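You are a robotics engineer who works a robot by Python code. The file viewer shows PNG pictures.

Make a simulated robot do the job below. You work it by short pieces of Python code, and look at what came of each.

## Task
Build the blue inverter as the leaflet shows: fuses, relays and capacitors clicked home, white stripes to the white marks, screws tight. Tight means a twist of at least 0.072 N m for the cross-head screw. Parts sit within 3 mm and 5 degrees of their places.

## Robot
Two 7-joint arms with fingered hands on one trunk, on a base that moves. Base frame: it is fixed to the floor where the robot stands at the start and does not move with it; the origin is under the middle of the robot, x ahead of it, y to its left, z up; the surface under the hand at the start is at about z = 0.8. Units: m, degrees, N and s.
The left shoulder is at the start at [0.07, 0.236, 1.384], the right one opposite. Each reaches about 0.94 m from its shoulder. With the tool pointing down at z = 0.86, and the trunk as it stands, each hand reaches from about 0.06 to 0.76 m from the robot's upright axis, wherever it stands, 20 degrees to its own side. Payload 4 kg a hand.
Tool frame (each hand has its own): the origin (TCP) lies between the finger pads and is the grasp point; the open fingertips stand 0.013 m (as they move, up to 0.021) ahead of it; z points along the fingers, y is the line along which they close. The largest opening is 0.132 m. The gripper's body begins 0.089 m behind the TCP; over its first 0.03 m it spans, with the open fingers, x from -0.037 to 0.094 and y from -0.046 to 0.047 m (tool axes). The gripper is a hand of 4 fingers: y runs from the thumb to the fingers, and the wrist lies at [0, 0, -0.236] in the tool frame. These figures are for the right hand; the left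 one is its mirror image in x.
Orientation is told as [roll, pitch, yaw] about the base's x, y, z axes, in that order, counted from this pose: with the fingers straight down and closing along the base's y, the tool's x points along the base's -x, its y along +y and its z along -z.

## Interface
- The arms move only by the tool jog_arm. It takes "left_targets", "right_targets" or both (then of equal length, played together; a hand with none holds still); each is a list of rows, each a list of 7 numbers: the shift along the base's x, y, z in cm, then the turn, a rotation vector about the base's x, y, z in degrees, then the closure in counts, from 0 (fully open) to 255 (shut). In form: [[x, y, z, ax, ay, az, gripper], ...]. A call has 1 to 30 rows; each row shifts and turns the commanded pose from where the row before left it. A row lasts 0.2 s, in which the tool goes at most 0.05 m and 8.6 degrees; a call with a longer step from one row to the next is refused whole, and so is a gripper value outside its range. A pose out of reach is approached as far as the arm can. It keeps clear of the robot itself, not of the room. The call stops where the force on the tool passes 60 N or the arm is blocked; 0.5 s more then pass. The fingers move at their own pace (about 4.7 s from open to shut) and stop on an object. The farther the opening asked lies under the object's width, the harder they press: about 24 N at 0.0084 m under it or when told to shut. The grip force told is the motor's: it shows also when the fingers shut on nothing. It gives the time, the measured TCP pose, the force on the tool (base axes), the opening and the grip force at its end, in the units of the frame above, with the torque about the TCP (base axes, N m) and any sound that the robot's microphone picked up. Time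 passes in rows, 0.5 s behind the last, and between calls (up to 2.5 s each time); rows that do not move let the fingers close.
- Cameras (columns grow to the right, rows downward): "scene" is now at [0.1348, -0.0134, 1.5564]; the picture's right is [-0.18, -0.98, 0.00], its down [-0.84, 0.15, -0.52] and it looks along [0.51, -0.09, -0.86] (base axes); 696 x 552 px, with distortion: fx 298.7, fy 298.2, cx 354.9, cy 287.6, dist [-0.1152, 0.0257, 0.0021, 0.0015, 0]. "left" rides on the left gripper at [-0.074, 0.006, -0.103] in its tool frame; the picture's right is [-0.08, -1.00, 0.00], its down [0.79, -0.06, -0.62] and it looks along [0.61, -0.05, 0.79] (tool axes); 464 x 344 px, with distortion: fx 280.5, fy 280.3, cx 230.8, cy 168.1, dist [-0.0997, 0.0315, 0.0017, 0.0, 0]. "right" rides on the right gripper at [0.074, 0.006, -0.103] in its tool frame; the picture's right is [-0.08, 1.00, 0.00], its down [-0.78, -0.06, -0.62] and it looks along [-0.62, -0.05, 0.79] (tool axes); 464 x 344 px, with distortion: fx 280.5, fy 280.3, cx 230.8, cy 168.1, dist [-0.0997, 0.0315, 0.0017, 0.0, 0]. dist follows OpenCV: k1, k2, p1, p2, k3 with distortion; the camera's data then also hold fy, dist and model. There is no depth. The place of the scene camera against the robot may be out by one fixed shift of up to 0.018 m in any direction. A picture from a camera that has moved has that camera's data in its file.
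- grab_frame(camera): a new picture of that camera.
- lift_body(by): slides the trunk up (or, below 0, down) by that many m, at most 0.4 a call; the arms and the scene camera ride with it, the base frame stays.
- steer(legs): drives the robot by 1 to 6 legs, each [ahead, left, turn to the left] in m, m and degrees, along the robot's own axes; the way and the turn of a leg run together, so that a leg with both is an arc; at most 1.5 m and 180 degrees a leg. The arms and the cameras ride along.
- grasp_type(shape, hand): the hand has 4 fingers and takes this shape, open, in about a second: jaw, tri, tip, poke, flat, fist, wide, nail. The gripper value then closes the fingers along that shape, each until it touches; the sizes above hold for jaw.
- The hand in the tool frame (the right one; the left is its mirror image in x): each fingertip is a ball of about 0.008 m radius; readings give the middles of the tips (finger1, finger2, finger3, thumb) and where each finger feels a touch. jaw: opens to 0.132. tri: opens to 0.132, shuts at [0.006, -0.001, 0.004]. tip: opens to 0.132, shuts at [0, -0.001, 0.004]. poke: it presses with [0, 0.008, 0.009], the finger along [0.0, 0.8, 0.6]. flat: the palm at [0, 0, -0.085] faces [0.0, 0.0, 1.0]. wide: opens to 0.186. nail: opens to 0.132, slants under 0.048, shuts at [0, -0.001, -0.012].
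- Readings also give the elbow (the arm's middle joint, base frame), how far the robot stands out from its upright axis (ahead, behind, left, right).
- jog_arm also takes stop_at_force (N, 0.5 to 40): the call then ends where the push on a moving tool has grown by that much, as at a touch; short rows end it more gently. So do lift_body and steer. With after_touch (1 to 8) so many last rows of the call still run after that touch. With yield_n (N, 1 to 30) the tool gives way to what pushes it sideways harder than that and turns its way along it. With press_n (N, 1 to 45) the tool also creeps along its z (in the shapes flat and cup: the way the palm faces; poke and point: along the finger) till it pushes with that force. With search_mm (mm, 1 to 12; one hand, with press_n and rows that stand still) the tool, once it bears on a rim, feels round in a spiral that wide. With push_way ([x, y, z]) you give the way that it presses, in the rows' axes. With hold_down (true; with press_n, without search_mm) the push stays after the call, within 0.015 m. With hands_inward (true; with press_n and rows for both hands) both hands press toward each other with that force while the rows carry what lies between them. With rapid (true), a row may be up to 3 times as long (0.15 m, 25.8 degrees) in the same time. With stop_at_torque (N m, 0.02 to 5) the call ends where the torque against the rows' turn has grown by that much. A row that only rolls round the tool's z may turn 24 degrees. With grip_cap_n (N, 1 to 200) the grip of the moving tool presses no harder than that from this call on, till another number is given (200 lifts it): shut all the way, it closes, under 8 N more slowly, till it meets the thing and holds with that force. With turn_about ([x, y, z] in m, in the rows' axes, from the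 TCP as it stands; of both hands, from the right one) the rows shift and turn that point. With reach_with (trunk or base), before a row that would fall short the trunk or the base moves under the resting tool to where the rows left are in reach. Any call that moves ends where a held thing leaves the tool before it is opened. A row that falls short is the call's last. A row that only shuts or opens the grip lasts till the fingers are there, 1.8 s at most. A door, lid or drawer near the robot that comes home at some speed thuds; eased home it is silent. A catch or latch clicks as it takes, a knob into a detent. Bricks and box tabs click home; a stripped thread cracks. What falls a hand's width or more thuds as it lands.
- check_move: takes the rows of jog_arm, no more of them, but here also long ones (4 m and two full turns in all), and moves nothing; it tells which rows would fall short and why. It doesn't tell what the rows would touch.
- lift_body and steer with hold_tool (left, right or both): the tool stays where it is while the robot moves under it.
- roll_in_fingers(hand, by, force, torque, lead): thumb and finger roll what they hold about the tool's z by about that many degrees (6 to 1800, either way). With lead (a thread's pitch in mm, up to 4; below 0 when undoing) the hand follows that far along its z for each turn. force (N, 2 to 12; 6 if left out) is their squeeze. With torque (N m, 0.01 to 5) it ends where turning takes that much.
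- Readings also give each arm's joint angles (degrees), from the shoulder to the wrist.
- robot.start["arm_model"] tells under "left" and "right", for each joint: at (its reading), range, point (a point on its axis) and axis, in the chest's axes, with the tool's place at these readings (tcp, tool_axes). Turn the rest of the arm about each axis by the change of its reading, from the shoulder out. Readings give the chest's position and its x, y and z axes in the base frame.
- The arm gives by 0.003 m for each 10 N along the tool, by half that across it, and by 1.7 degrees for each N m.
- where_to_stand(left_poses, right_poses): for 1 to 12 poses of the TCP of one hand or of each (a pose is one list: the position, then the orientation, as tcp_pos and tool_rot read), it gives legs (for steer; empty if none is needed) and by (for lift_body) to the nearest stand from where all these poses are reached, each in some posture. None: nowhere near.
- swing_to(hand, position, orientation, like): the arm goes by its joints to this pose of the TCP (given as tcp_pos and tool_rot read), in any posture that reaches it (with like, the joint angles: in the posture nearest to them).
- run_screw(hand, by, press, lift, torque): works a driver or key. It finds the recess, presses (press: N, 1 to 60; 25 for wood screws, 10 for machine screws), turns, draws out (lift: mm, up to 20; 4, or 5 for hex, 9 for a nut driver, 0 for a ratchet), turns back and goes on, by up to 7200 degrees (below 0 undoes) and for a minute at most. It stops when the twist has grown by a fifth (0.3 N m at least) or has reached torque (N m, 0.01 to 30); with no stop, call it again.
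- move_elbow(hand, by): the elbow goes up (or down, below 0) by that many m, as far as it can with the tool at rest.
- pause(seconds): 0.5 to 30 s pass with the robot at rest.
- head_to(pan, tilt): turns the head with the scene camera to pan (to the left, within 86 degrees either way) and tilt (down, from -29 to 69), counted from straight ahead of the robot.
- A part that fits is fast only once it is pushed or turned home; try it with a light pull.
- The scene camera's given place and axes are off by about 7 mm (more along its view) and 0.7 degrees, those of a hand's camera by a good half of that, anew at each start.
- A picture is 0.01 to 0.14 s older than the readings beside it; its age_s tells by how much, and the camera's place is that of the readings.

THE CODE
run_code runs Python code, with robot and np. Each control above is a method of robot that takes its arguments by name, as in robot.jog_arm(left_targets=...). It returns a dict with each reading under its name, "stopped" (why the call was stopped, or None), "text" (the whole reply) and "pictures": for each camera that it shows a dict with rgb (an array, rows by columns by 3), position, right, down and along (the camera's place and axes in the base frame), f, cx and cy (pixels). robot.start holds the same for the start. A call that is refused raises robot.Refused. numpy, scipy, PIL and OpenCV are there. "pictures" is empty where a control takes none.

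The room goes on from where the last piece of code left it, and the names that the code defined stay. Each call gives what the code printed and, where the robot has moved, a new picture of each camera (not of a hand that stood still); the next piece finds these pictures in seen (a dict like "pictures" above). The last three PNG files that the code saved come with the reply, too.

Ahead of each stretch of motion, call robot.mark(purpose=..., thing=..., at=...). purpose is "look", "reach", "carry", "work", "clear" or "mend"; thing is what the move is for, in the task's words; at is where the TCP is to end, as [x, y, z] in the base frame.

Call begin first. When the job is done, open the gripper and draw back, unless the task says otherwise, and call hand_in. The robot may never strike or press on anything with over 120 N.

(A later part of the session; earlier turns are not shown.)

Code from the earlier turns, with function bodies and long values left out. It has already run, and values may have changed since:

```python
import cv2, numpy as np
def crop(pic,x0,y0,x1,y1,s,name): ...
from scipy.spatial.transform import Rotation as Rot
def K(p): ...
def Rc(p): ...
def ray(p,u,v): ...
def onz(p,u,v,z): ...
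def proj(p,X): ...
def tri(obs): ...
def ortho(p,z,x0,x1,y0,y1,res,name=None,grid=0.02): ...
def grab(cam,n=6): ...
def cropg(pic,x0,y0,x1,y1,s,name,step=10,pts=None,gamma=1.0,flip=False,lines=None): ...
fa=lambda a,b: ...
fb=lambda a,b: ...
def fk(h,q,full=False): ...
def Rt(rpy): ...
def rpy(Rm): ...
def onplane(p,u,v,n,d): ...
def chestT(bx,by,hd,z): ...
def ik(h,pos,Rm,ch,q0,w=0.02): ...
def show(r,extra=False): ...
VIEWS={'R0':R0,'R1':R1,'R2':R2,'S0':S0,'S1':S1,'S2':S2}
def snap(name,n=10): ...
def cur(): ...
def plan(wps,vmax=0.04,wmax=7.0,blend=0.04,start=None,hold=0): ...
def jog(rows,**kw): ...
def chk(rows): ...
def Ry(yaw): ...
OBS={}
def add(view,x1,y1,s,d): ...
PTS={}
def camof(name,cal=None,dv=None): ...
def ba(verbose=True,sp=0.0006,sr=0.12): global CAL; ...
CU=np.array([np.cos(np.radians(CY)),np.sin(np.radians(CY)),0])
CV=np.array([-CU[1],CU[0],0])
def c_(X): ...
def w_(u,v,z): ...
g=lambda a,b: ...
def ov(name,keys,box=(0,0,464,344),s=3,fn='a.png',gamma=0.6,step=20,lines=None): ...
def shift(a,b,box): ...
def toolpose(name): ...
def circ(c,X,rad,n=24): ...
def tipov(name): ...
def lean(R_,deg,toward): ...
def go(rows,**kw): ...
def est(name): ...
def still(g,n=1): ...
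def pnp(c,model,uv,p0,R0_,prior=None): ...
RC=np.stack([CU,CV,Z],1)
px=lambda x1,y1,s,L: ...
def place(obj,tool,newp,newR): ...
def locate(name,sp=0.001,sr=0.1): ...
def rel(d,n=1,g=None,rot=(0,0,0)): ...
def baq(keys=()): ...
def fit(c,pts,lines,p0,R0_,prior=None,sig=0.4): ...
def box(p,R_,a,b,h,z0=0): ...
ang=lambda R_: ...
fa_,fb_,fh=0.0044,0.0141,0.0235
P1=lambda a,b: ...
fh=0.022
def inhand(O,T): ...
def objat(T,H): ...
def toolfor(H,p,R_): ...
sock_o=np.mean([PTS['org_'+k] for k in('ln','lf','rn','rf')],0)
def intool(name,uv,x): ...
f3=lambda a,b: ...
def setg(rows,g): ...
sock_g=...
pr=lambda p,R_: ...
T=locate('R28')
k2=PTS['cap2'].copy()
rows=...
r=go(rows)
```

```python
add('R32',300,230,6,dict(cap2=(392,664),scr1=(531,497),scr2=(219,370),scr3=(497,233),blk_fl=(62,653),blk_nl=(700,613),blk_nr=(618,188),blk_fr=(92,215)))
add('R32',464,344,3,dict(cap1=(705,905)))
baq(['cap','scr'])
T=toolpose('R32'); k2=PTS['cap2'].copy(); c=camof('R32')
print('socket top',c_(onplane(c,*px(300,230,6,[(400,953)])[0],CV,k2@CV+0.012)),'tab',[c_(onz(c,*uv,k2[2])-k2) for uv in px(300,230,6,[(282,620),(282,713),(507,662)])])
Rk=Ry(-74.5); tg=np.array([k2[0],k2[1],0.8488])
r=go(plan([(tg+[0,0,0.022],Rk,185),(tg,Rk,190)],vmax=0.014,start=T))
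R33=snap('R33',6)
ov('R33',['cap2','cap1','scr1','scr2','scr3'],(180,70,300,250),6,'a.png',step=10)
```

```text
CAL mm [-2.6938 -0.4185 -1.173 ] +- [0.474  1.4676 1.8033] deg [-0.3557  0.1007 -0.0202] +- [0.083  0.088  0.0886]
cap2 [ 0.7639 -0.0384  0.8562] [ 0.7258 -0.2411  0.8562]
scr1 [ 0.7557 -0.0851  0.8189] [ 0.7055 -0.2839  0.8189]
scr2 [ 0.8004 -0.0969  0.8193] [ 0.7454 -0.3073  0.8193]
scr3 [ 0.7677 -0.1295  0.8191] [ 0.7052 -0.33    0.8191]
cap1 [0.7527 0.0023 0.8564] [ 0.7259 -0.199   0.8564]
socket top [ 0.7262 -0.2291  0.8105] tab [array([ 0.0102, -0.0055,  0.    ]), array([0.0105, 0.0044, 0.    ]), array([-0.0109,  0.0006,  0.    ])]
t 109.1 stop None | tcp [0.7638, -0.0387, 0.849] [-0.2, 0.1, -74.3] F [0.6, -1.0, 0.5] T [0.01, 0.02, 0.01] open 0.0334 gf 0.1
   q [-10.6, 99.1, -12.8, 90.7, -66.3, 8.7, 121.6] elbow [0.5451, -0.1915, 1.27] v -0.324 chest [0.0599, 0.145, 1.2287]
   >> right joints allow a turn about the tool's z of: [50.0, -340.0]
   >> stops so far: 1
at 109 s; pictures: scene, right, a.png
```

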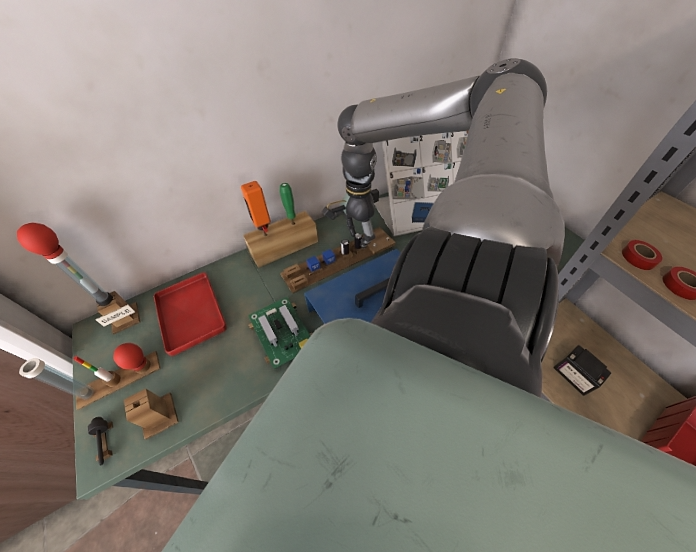

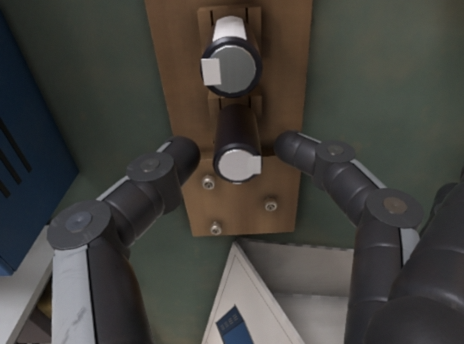

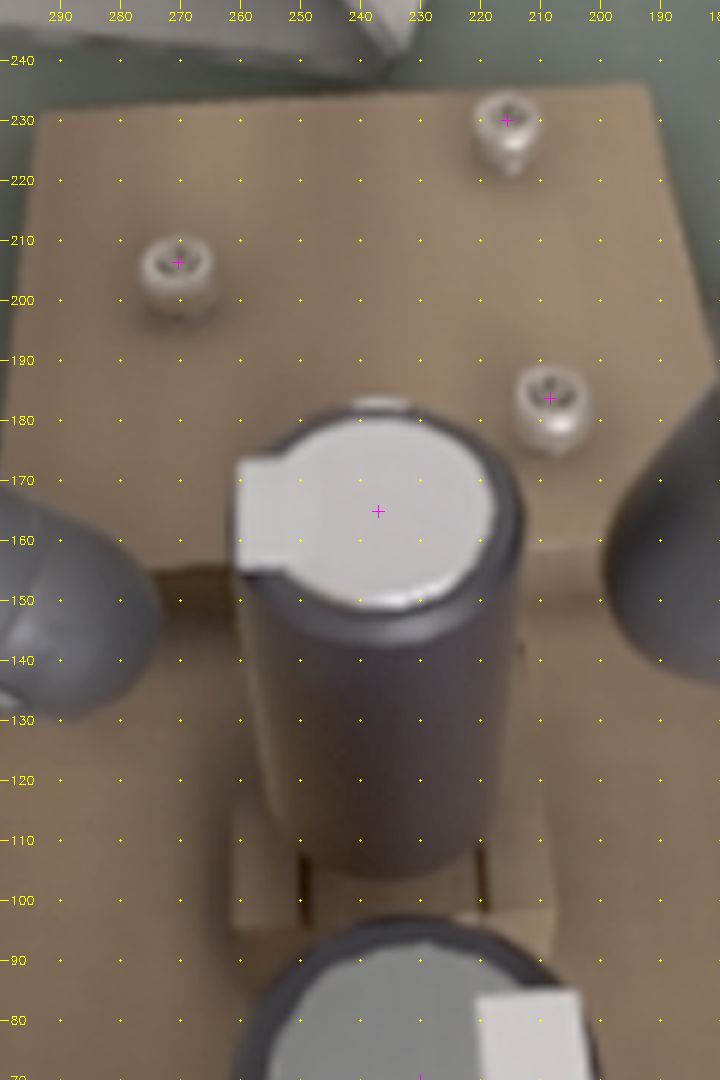

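```python
add('R33',300,250,6,dict(cap2=(381,510),scr1=(552,398),scr2=(178,262),scr3=(508,119),blk_nr=(648,82),blk_fr=(39,111)))
T33=locate('R33'); print(T33[1].T@(k2-T33[0]))
r=jog(still(255),grip_cap_n=11); print(r['right_fingertips'])
sock_cf=w_(0.5586,-0.4374,0.8277)
robot.mark(purpose='carry',thing='capacitor',at=[float(sock_cf[0]),float(sock_cf[1]),0.861])
r=go(rel([0,0,0.004])+rel([0,0,0.016],2)+rel([0,0,0.04],3)); print(r['right_fingertips'])
R34=snap('R34',10); VIEWS['S34']=S34=grab('scene',6)
ov('R34',['cap1','scr1','scr2','scr3'],(180,30,300,200),7,'a.png',step=10)
cropg(S34,335,200,385,260,16,'b.png',10,gamma=0.7)
```

```text
R33 located [ 0.2 -0.  -0.2] [-0.01  0.    0.01] rms 0.13 vs tcp reading [-0.1  0.1  0.6]
[ 0.0002  0.0002 -0.0066]
t 110.6 stop None | tcp [0.7637, -0.0388, 0.8489] [-0.2, 0.1, -74.3] F [0.8, -1.0, 0.3] T [0.0, -0.02, 0.01] open 0.0191 gf 10.8
   q [-10.6, 99.1, -12.8, 90.7, -66.3, 8.7, 121.6] elbow [0.5451, -0.1915, 1.27] v -0.324 chest [0.06, 0.145, 1.2287]
   >> right_mean force: [0.16, -0.01, 0.15]
   >> right_touch: [-, [-0.0005, 0.0103, 0.0042], -, [-0.0001, -0.0106, 0.0032]]
   >> right joints allow a turn about the tool's z of: [50.0, -340.0]
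   >> stops so far: 1
[[0.0226, 0.0951, -0.0064], [-0.0001, 0.0155, 0.0053], [-0.0233, 0.0955, -0.0058], [-0.0001, -0.0178, 0.003]]
t 112.2 stop None | tcp [0.7627, -0.0387, 0.9109] [-0.1, 0.1, -74.3] F [0.6, 0.0, -0.5] T [0.01, 0.01, -0.01] open 0.0187 gf 11.1
   q [-0.7, 105.2, -18.6, 94.0, -69.6, 13.9, 123.3] elbow [0.5349, -0.1923, 1.3083] v -0.322 chest [0.0597, 0.1451, 1.2286]
   >> right_touch: [-, [0.0004, 0.0096, 0.0055], -, [0.0002, -0.0116, 0.0032]]
   >> right joints allow a turn about the tool's z of: [50.0, -330.0]
   >> stops so far: 1
[[0.0239, 0.0791, 0.004], [-0.0001, 0.0155, 0.0053], [-0.0231, 0.0829, 0.0035], [-0.0001, -0.0178, 0.003]]
at 112 s; pictures: scene, right, a.png, b.png
```

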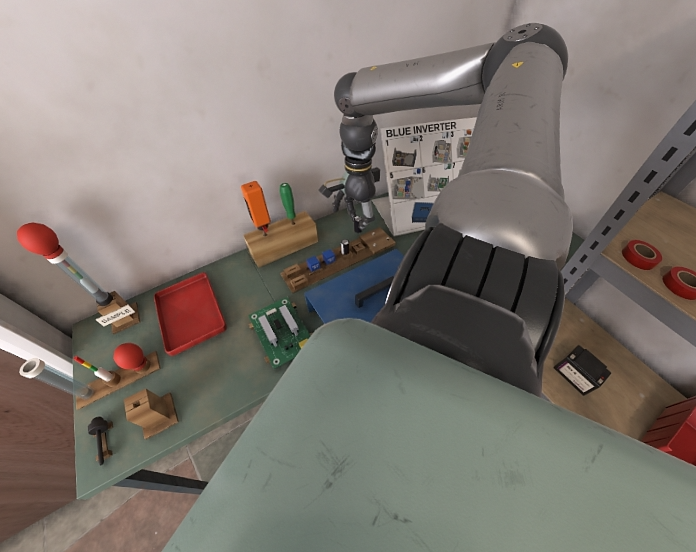

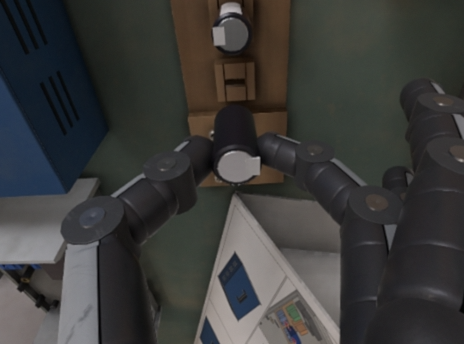

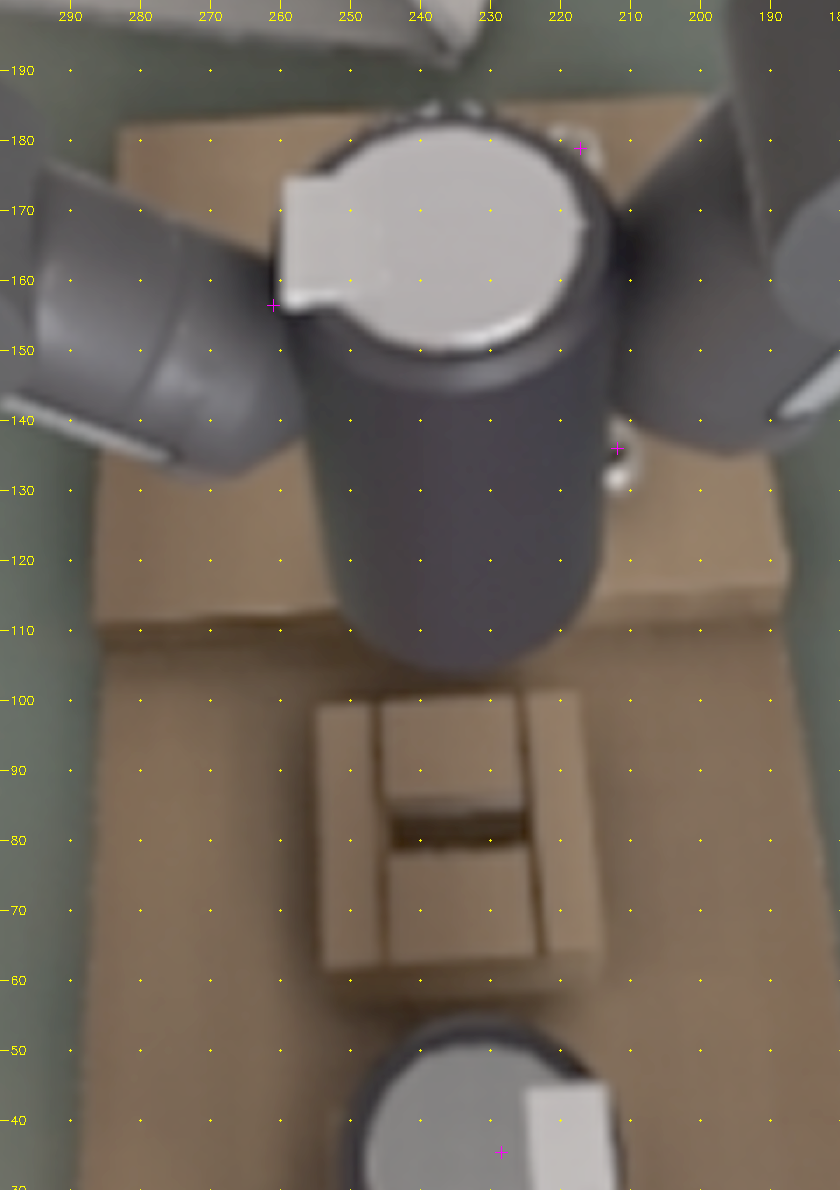

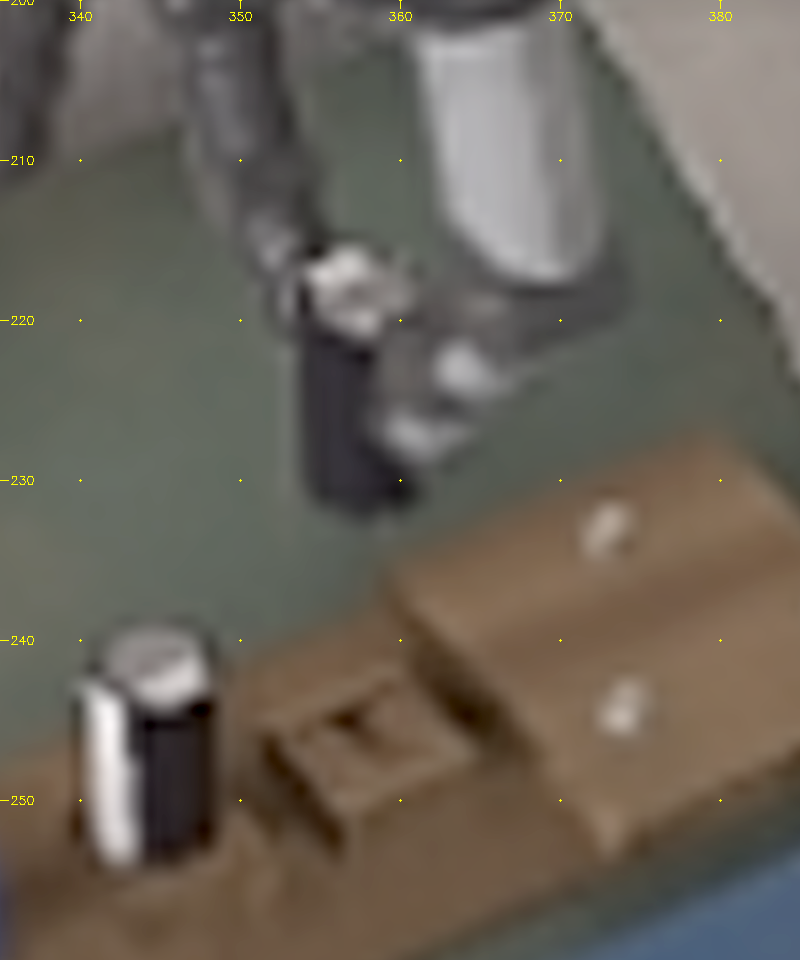

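```python
add('R33',300,250,6,dict(ks_fl=(233,930),ks_nl=(557,910)))
add('R32',300,230,6,dict(ks_fl=(273,959),ks_nl=(534,946)))
add('R34',300,200,7,dict(ks_fl=(321,970),ks_nl=(603,948),ks_fr=(316,708),ks_nr=(580,690),blk_fl=(92,626),blk_nl=(793,581),blk_fr=(118,126)))
add('R7',464,130,5,dict(ks_fr=(587,64),ks_nr=(423,42)))
baq(['ks','cap'])
T33=toolpose('R33'); k2=PTS['cap2'].copy(); c=camof('R33')
kr=0.0108
print('bottom front',c_(onplane(c,*px(300,250,6,[(390,880)])[0],CV,k2@CV+kr)))
print('tab',[c_(onz(c,*uv,k2[2]+0.0003)-k2) for uv in px(300,250,6,[(238,461),(237,569)])])
```

```text
CAL mm [-2.8532 -0.3465 -1.1272] +- [0.4035 1.4492 1.798 ] deg [-0.3653  0.1164 -0.0206] +- [0.0789 0.0834 0.0865]
cap2 [ 0.764  -0.0382  0.8563] [ 0.7259 -0.241   0.8563]
cap1 [0.7528 0.0024 0.8565] [ 0.7261 -0.1989  0.8565]
ks_fl [ 0.7742 -0.0214  0.8152] [ 0.7404 -0.2275  0.8152]
ks_fr [ 0.7814 -0.0483  0.8166] [ 0.7401 -0.2553  0.8166]
ks_nl [ 0.7467 -0.029   0.8148] [ 0.7118 -0.2275  0.8148]
ks_nr [ 0.7541 -0.056   0.816 ] [ 0.7117 -0.2555  0.816 ]
bottom front [ 0.7264 -0.2302  0.8175]
tab [array([ 0.0103, -0.0052,  0.0003]), array([0.0104, 0.0047, 0.0003])]
at 112 s; pictures: none, as the robot has not moved
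```

```python
RZ=lambda a:Rot.from_euler('z',a,degrees=True).as_matrix()
kh=0.040
H=inhand((k2-[0,0,kh],RC@RZ(-0.7)),T33); H=(H[0]+[-0.0003,-0.00025,-0.00035],H[1]); print(H[0])
def cyl(p,R_):
    t=np.linspace(0,2*np.pi,30); ring=lambda rr,z:[p+R_@np.array([rr*np.cos(a),rr*np.sin(a),z]) for a in t]
    return [ring(kr,0),ring(0.0088,kh),[p+R_@np.array(m) for m in [(.004,-.005,kh),(.0104,-.005,kh),(.0104,.005,kh),(.004,.005,kh)]]]
b=toolfor(H,sock_cf+[0,0,0.035],RC@RZ(180)); print(b[0],rpy(b[1]))
st=toolpose('R34')
rows=plan([(st[0]+[-0.01,-0.015,0.058],Ry(-45),255),(b[0]*[1,1,0]+[0,0,0.968],Ry(80),255),(*b,255)],vmax=0.03,wmax=8.2,blend=0.03,start=st)
r=go(rows)
R35=snap('R35',10); print(r['right_fingertips'])
ov('R35',[k for k in PTS if k[:3] in('wn_','wf_','csn','tr_','rsf')],(180,30,340,200),7,'a.png',step=10,lines=cyl(*objat(toolpose('R35'),H)))
```

```text
[-0.0003 -0.0001  0.0331]
[ 0.6551 -0.2725  0.8958] [ -0.0412  -0.0222 106.3891]
t 118.0 stop None | tcp [0.6558, -0.2759, 0.8941] [-0.1, 0.3, 106.3] F [-0.6, 0.8, -0.8] T [-0.03, 0.01, 0.0] open 0.0187 gf 11.0
   q [6.7, 129.3, -80.2, 101.4, -16.2, 27.8, -62.8] elbow [0.4606, -0.1898, 1.4234] v -0.300 chest [0.0603, 0.145, 1.2278]
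   >> right_touch: [-, [-0.0006, 0.01, 0.0048], -, [0.0001, -0.0108, 0.0034]]
   >> right joints allow a turn about the tool's z of: [260.0, -140.0]
   >> stops so far: 1
[[0.0239, 0.0791, 0.004], [-0.0001, 0.0155, 0.0053], [-0.0231, 0.0829, 0.0035], [-0.0001, -0.0178, 0.003]]
at 118 s; pictures: scene, right, a.png
```

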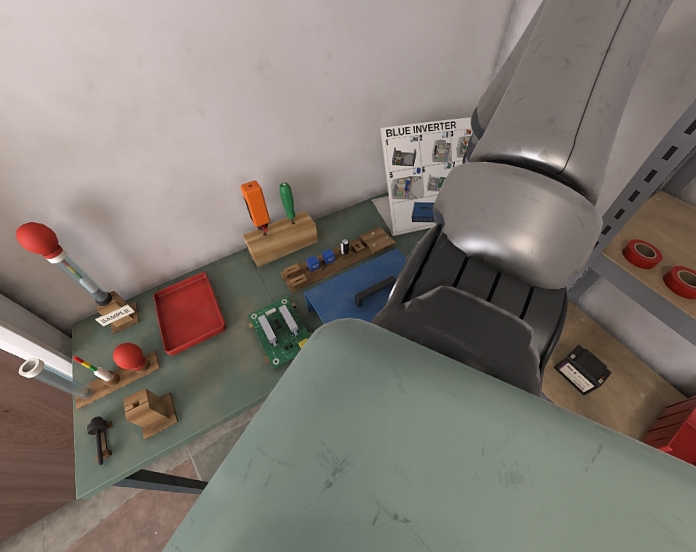

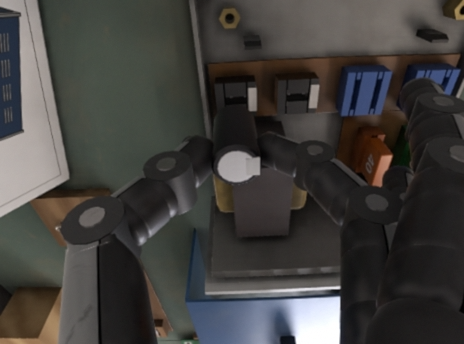

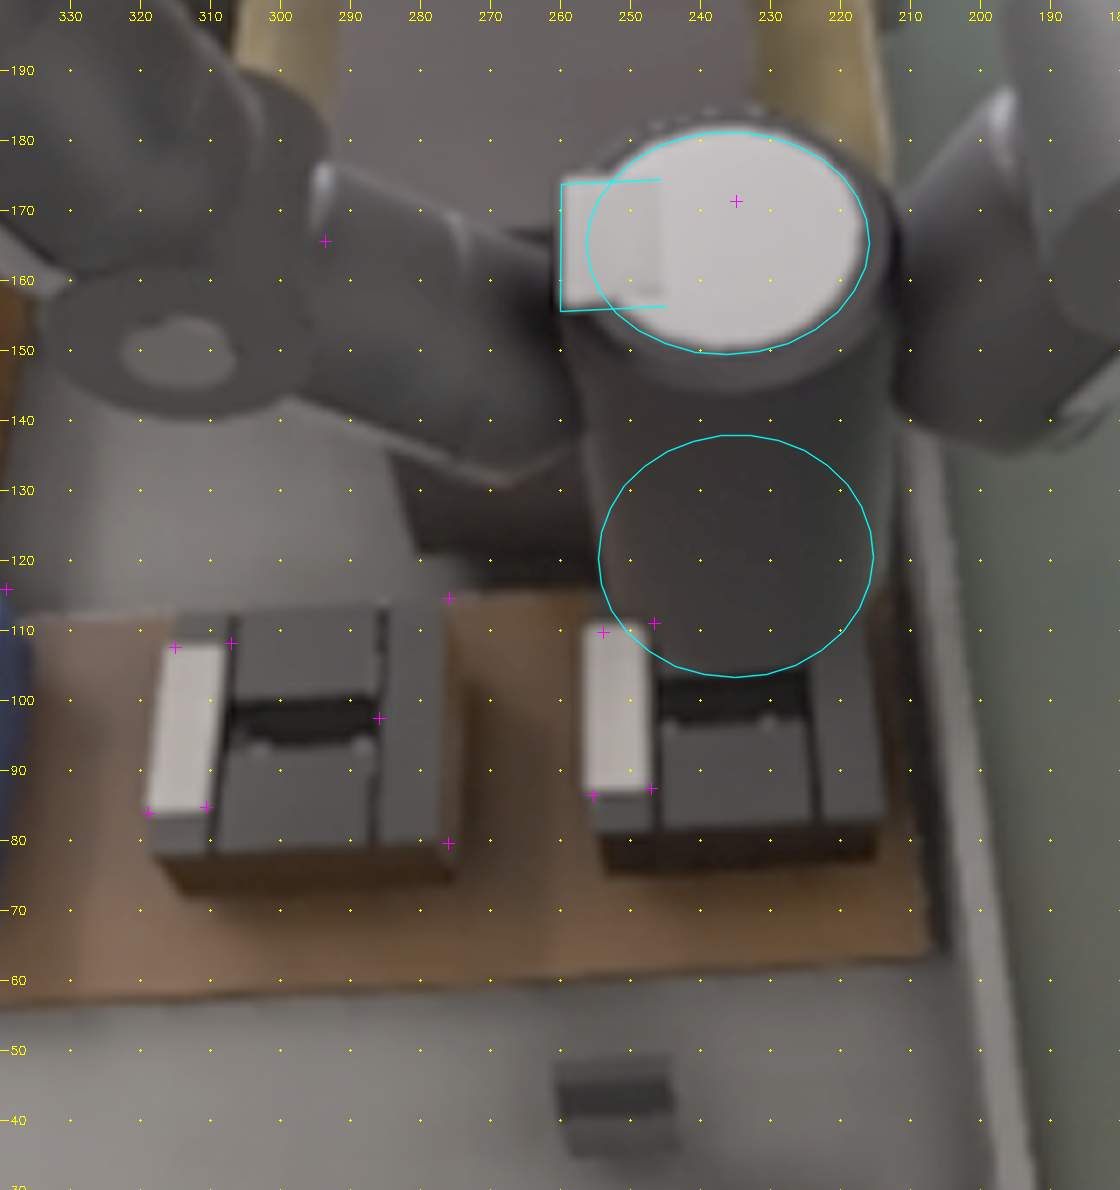

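```python
H=(H[0]+[-0.0004,0,0],H[1])
add('R35',340,200,7,dict(wn_ln=(164,646),wn_lf=(227,643),wn_rf=(211,810),wn_rn=(146,813),wf_ln=(582,625),wf_rf=(652,791),wf_rn=(584,794),csn_lf=(444,604),csn_rf=(440,843),csn_e=(379,719),csn_g1=(212,853),csn_g2=(372,846),csf_g1=(659,830),csf_g2=(817,823)))
add('R20',160,130,8,dict(csn_g1=(455,930),csn_g2=(706,887),csf_g1=(1155,812)))
cropg(R35,210,0,250,40,10,'b.png',5,gamma=0.6,flip=True)
baq(['wn','wf','cs'])
T=toolpose('R35'); O=objat(T,H)
vs=np.mean([PTS[k]@CV for k in PTS if k[:3] in('wn_','wf_')])
ucn=(PTS['csn_g1']+PTS['csn_g2'])@CU/2
ucf=np.mean([onz(camof('R35'),*OBS[('R35',k)],0.8277)@CU for k in('csf_g1','csf_g2')])
sock_cf=w_(ucf,vs,0.8277); sock_cn=w_(ucn,vs,0.8277)
print(ucn,ucf,vs,c_(O[0]-sock_cf),ang(O[1]@RZ(180)))
```

```text
CAL mm [-2.8909 -0.3928 -1.025 ] +- [0.4006 1.4282 1.7543] deg [-0.3618  0.1245 -0.0175] +- [0.0787 0.0824 0.0848]
csn_e [ 0.6229 -0.2808  0.8289] [ 0.5252 -0.4371  0.8289]
csn_lf [ 0.6254 -0.2679  0.8293] [ 0.5311 -0.4253  0.8293]
csn_rf [ 0.6321 -0.2908  0.829 ] [ 0.5314 -0.4492  0.829 ]
wf_lf [ 0.645  -0.2661  0.8293] [ 0.5504 -0.4288  0.8293]
wf_ln [ 0.6392 -0.2678  0.8296] [ 0.5444 -0.4288  0.8296]
wf_rf [ 0.6493 -0.2821  0.8292] [ 0.5502 -0.4454  0.8292]
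wf_rn [ 0.6435 -0.2838  0.8295] [ 0.5443 -0.4455  0.8295]
wn_lf [ 0.6066 -0.2768  0.8295] [ 0.5105 -0.4289  0.8295]
wn_ln [ 0.6009 -0.2783  0.8294] [ 0.5047 -0.4288  0.8294]
wn_rf [ 0.6109 -0.2928  0.8294] [ 0.5104 -0.4454  0.8294]
wn_rn [ 0.6054 -0.2943  0.8294] [ 0.5048 -0.4454  0.8294]
csf_g1 [ 0.6509 -0.2858  0.8297] [ 0.5508 -0.4493  0.8297]
csn_g1 [ 0.6125 -0.2961  0.8289] [ 0.5111 -0.449   0.8289]
csn_g2 [ 0.6264 -0.2923  0.8292] [ 0.5255 -0.4491  0.8292]
0.5182897679379495 0.5578983408566263 -0.437113619652288 [ 0.0006 -0.0014  0.0338] [-0.38 -0.03  0.  ]
at 118 s; pictures: b.png
```

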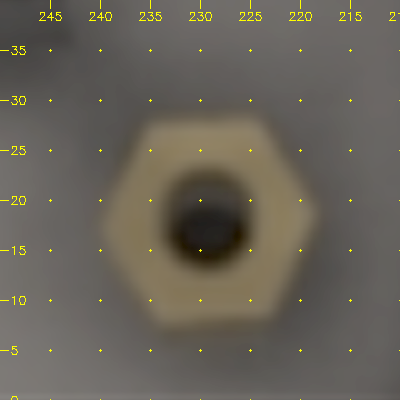

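```python
add('R35',250,40,10,dict(so_fl=(209,222)))
sock_cf[2]=sock_cn[2]=0.829
d=(sock_cf-O[0])*[1,1,0]; h=O[0][2]-sock_cf[2]; print('seated z',T[0][2]-h)
r=go(rel(d+[0,0,-(h-0.014)],3)+rel([0,0,-0.014],7),stop_at_force=2.5)
R36=snap('R36',8); print(r['right_fingertips'],toolpose('R36')[0])
ov('R36',[k for k in PTS if k[:3] in('wn_','wf_','csn','csf','tr_','rsf')],(180,50,340,200),7,'a.png',step=10,lines=cyl(*objat(toolpose('R36'),H)))
```

```text
seated z 0.8620554502826014
t 120.8 stop stopped in row 10 (right hand): the force on the tool changed by as much as was asked; the commanded pose now lies on the row's line, as far along as the tool got | tcp [0.6545, -0.274, 0.8644] [0.0, 0.3, 106.3] F [-0.7, -0.1, -0.2] T [-0.01, 0.04, -0.02] open 0.0187 gf 10.8
   q [6.4, 125.5, -80.6, 100.2, -15.6, 25.1, -62.6] elbow [0.4764, -0.1977, 1.4035] v -0.312 chest [0.0602, 0.1451, 1.2278]
   >> right_touch: [-, [0.0, 0.0098, 0.0059], -, [-0.0002, -0.0107, 0.0037]]
   >> right joints allow a turn about the tool's z of: [260.0, -140.0]
   >> stops so far: 1
   >> stopped in row 10 (right hand): the force on the tool changed by as much as was asked; the commanded pose now lies on the row's line, as far along as the tool got
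[[0.0239, 0.0791, 0.004], [-0.0001, 0.0155, 0.0053], [-0.0231, 0.0829, 0.0035], [-0.0001, -0.0178, 0.003]] [ 0.6568 -0.2726  0.8662]
at 121 s; pictures: scene, right, a.png
```

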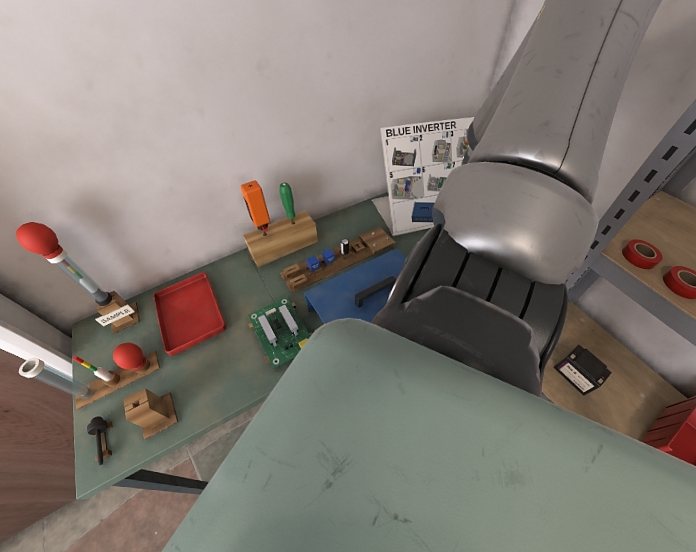

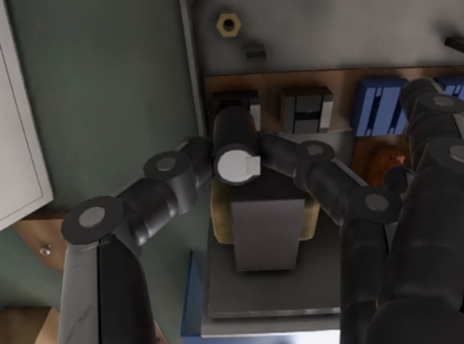

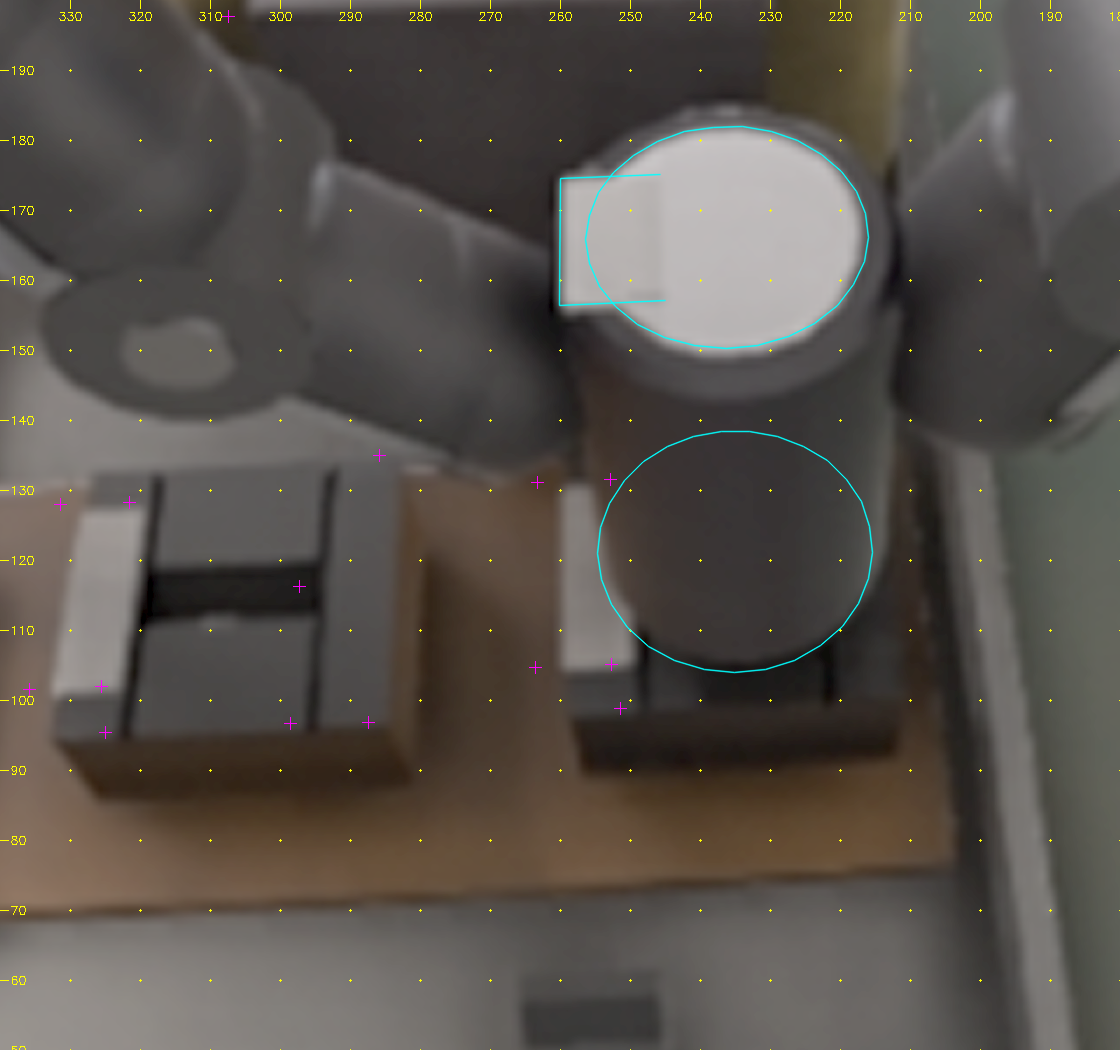

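```python
robot.mark(purpose='work',thing='capacitor',at=[float(sock_cf[0]),float(sock_cf[1]),0.861])
r=jog(still(255,6),press_n=17,push_way=[0,0,-1])
R37=snap('R37',6); print(r['right_fingertips'])
ov('R37',[k for k in PTS if k[:3] in('wn_','wf_','csn','csf','tr_','rsf')],(180,50,340,200),7,'a.png',step=10,lines=cyl(sock_cf,RC@RZ(180)))
```

```text
t 122.3 stop None | tcp [0.655, -0.2731, 0.8579] [-0.2, 0.4, 106.3] F [-0.7, 1.6, 13.5] T [0.0, 0.01, -0.02] open 0.0199 gf 11.0
   q [6.3, 124.3, -80.7, 99.6, -15.4, 24.3, -62.6] elbow [0.4769, -0.1988, 1.3993] v -0.313 chest [0.0572, 0.1449, 1.2277]
   >> right_mean force: [-1.2, 0.27, 9.52]
   >> right_touch: [-, [-0.0002, 0.0098, 0.0039], -, [-0.0001, -0.0112, 0.0018]]
   >> right joints allow a turn about the tool's z of: [260.0, -140.0]
   >> heard: snap
   >> stops so far: 1
[[0.0239, 0.0791, 0.004], [-0.0002, 0.0148, 0.0043], [-0.0231, 0.0829, 0.0035], [-0.0002, -0.0176, 0.0026]]
at 122 s; pictures: scene, right, a.png
```

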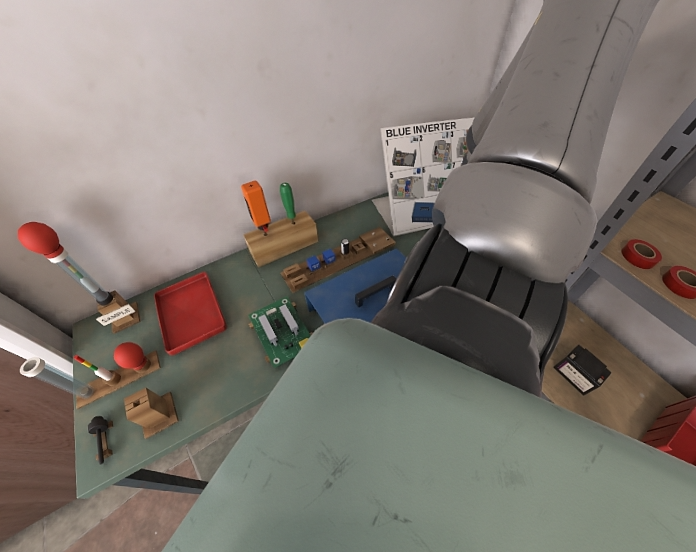

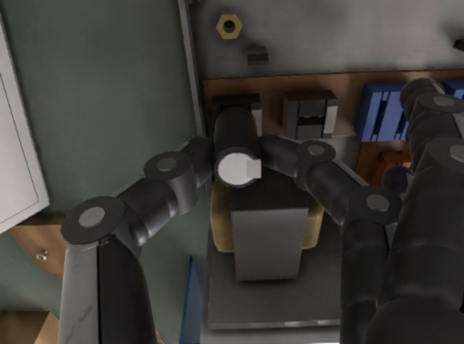

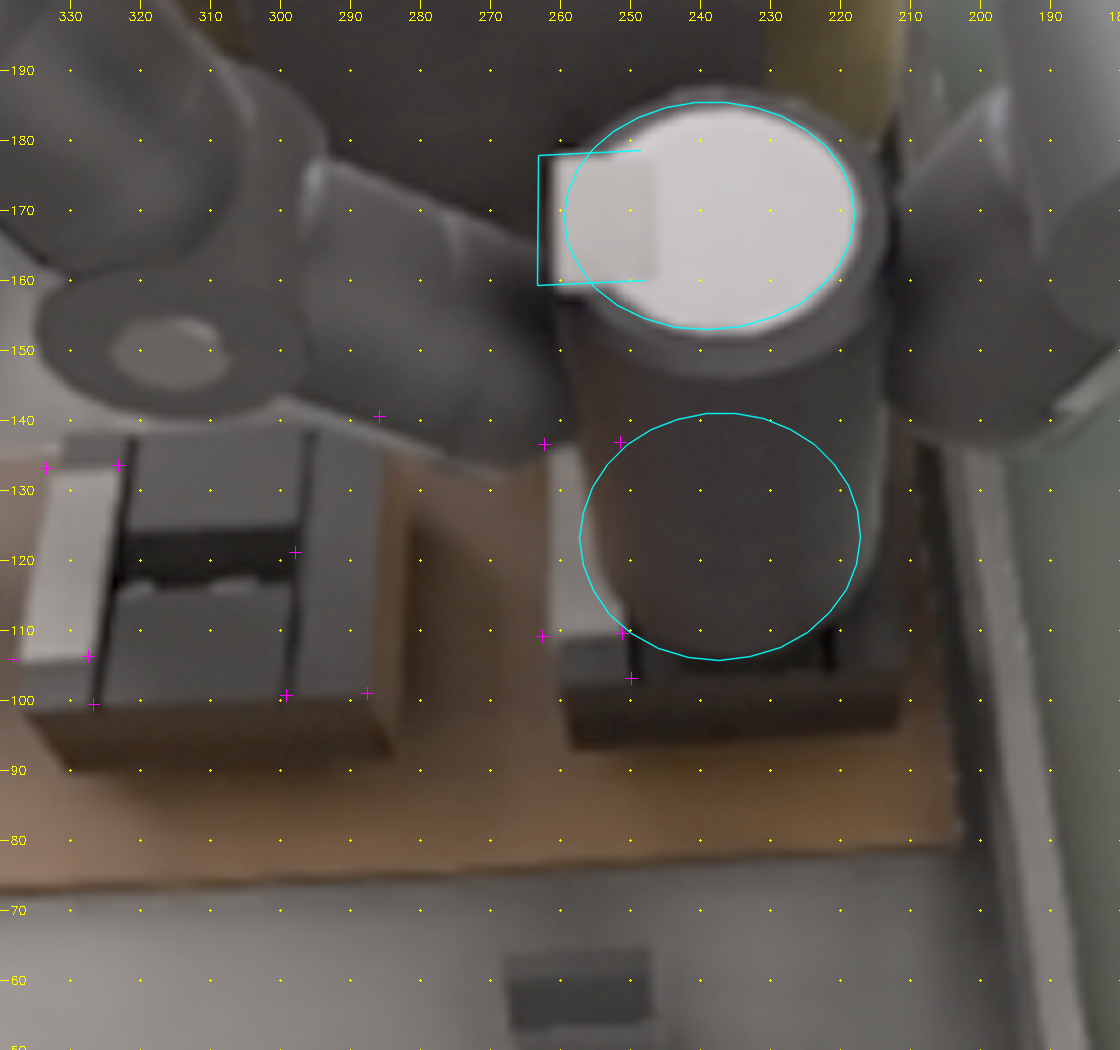

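```python
r=jog(rel([0,0,0.010],3)+still(255,2))
if r['right_mean force'][2]<-0.8 and 'heard' not in r:
    robot.mark(purpose='clear',thing='capacitor',at=[0.655,-0.273,0.93])
    r=jog(still(190,1)); print(r['right_fingertips'])
    if r['right_grip_force']<0.5:
        k1=PTS['cap1'].copy()
        robot.mark(purpose='reach',thing='second capacitor',at=[float(k1[0]),float(k1[1]),0.852])
        Rk=Ry(69.5); Rk=lean(Rk,4,-Rk[:,1])
        p0=cur()[0]
        r=go(plan([(p0+[0,0,0.085],None,190),([k1[0]-0.01,k1[1]-0.02,0.945],Rk,186),([k1[0],k1[1],0.892],Rk,186)],vmax=0.033,blend=0.035))
        R38=snap('R38',8); print(r['right_fingertips'])
        ov('R38',[k for k in PTS if k[:3] in('cap','ks_','r2_','r1_')],(150,10,330,180),7,'a.png',step=10,lines=cyl(k1-[0,0,kh],RC@RZ(180)))
```

```text
t 123.4 stop None | tcp [0.6546, -0.2727, 0.8611] [-0.1, 0.2, 106.3] F [-1.1, 1.4, -4.5] T [-0.01, 0.06, -0.06] open 0.0188 gf 11.3
   q [6.3, 124.9, -80.6, 100.0, -15.5, 24.7, -62.6] elbow [0.4766, -0.1977, 1.4001] v -0.312 chest [0.0588, 0.1449, 1.2285]
   >> right_mean force: [-1.03, 1.3, -3.54]
   >> right_touch: [-, [0.0004, 0.0099, 0.0047], -, [0.0003, -0.0111, 0.0036]]
   >> right joints allow a turn about the tool's z of: [260.0, -140.0]
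   >> stops so far: 1
t 126.0 stop None | tcp [0.6542, -0.2727, 0.8604] [-0.2, 0.3, 106.4] F [0.2, -0.3, -0.1] T [0.02, -0.01, 0.02] open 0.0339 gf 0.0
   q [6.3, 124.9, -80.6, 100.1, -15.5, 24.5, -62.5] elbow [0.4752, -0.1962, 1.4011] v -0.310 chest [0.0585, 0.145, 1.2286]
   >> right_mean force: [-0.34, -0.1, -0.32]
   >> right joints allow a turn about the tool's z of: [260.0, -140.0]
   >> stops so far: 1
[[0.0231, 0.1028, -0.0119], [-0.0001, 0.0244, 0.0044], [-0.0235, 0.1019, -0.0123], [-0.0004, -0.0259, 0.0018]]
t 129.4 stop None | tcp [0.754, 0.0033, 0.8931] [4.1, -0.4, 69.5] F [-0.8, 0.0, -0.5] T [0.02, 0.01, 0.0] open 0.0355 gf 0.1
   q [-24.4, 123.4, -18.6, 97.2, -40.3, 28.8, -3.9] elbow [0.5537, -0.1103, 1.3818] v -0.247 chest [0.0592, 0.1458, 1.2284]
   >> right joints allow a turn about the tool's z of: [190.0, -190.0]
   >> stops so far: 1
[[0.0231, 0.1028, -0.0119], [-0.0005, 0.026, 0.0053], [-0.0229, 0.1025, -0.0124], [0.0, -0.0272, 0.0028]]
at 129 s; pictures: scene, right, a.png
```

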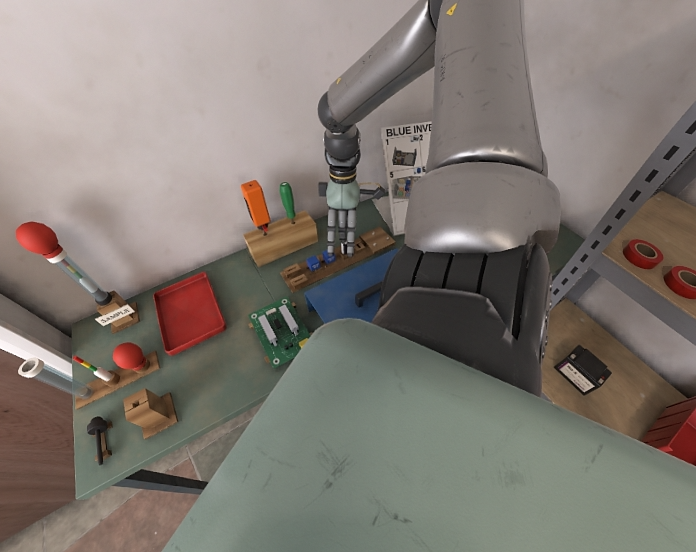

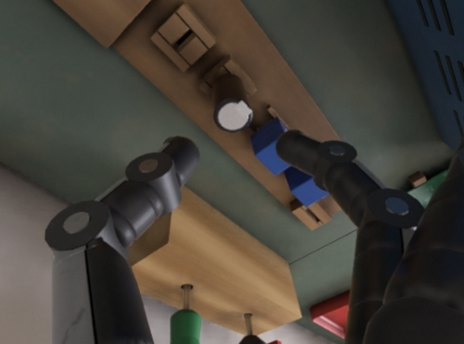

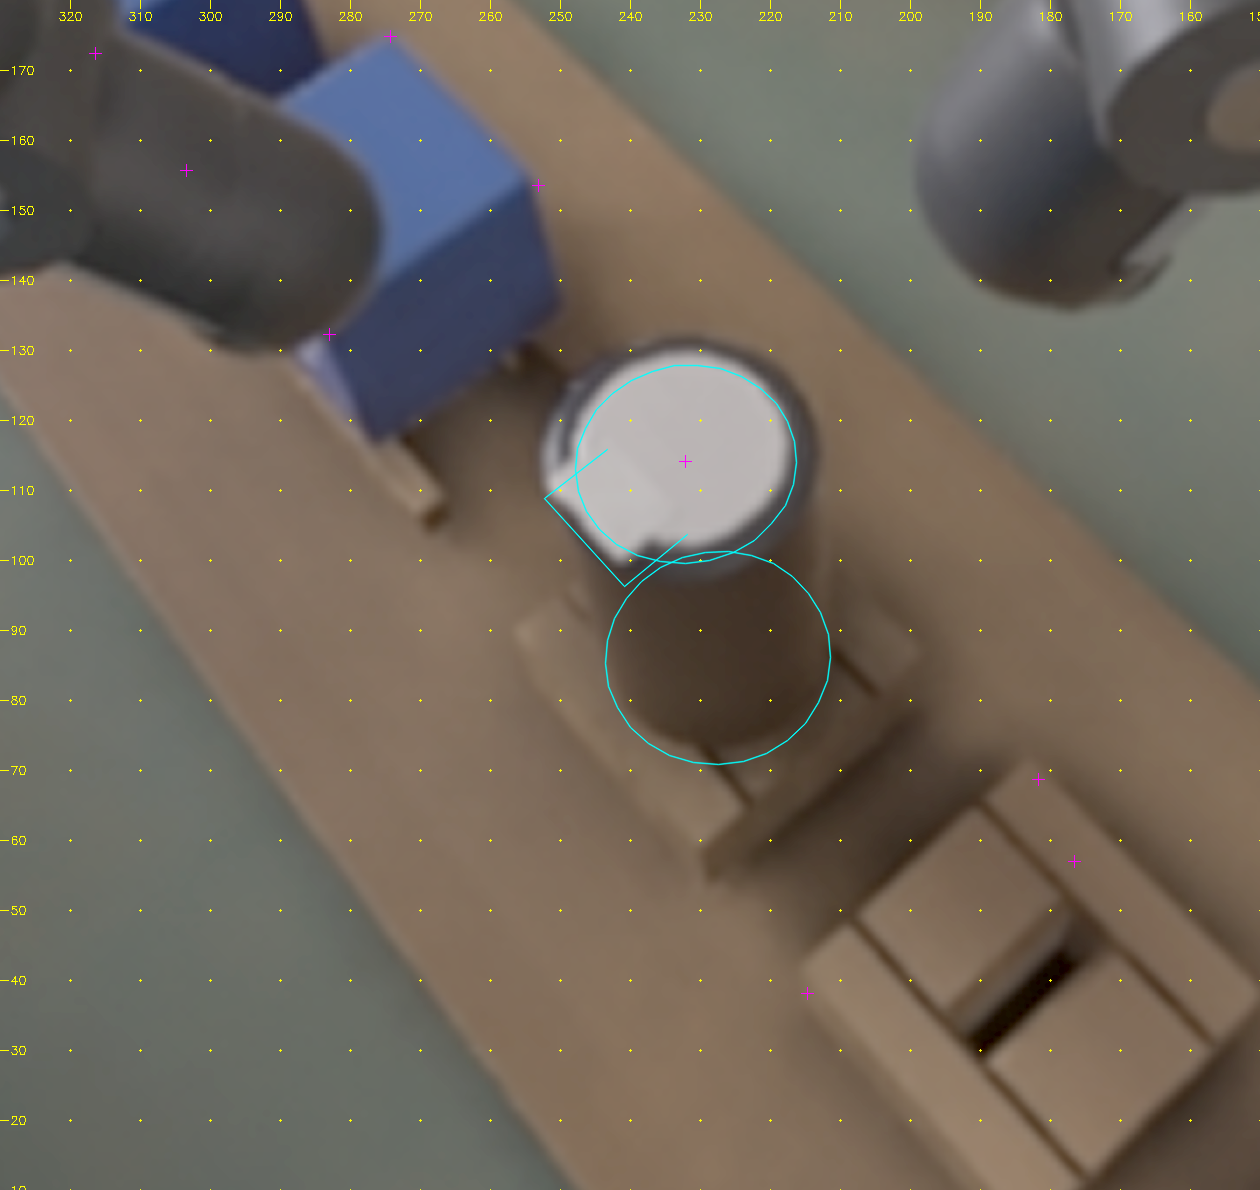

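```python
add('R38',330,180,7,dict(cap1=(680,449),ks_fl=(1030,757),ks_nl=(800,968),r2_fl=(385,29),r2_fr=(532,177)))
T=locate('R38')
tg=k1+[0,0,-0.0045]-Rk@np.array([0,-0.0002,0])
r=go(plan([(tg+[0,0,0.02],Rk,186),(tg,Rk,186)],vmax=0.014,start=T))
R39=snap('R39',6)
ov('R39',[k for k in PTS if k[:3] in('ks_','r2_')],(150,40,330,210),7,'a.png',step=10,lines=cyl(k1-[0,0,kh],RC@RZ(180)))
```

```text
R38 located [-0.3 -1.9  1.1] [-0.05  0.04 -0.09] rms 0.37 vs tcp reading [ 0.2 -1.5  1.3]
t 130.7 stop None | tcp [0.7518, 0.002, 0.8529] [4.1, 0.2, 69.6] F [-0.2, 1.5, 0.3] T [0.0, 0.02, -0.01] open 0.0355 gf 0.0
   q [-32.1, 120.7, -14.5, 95.5, -38.3, 25.3, -3.5] elbow [0.5692, -0.1054, 1.3546] v -0.246 chest [0.0592, 0.1458, 1.2284]
   >> right joints allow a turn about the tool's z of: [190.0, -190.0]
   >> stops so far: 1
at 131 s; pictures: scene, right, a.png
```

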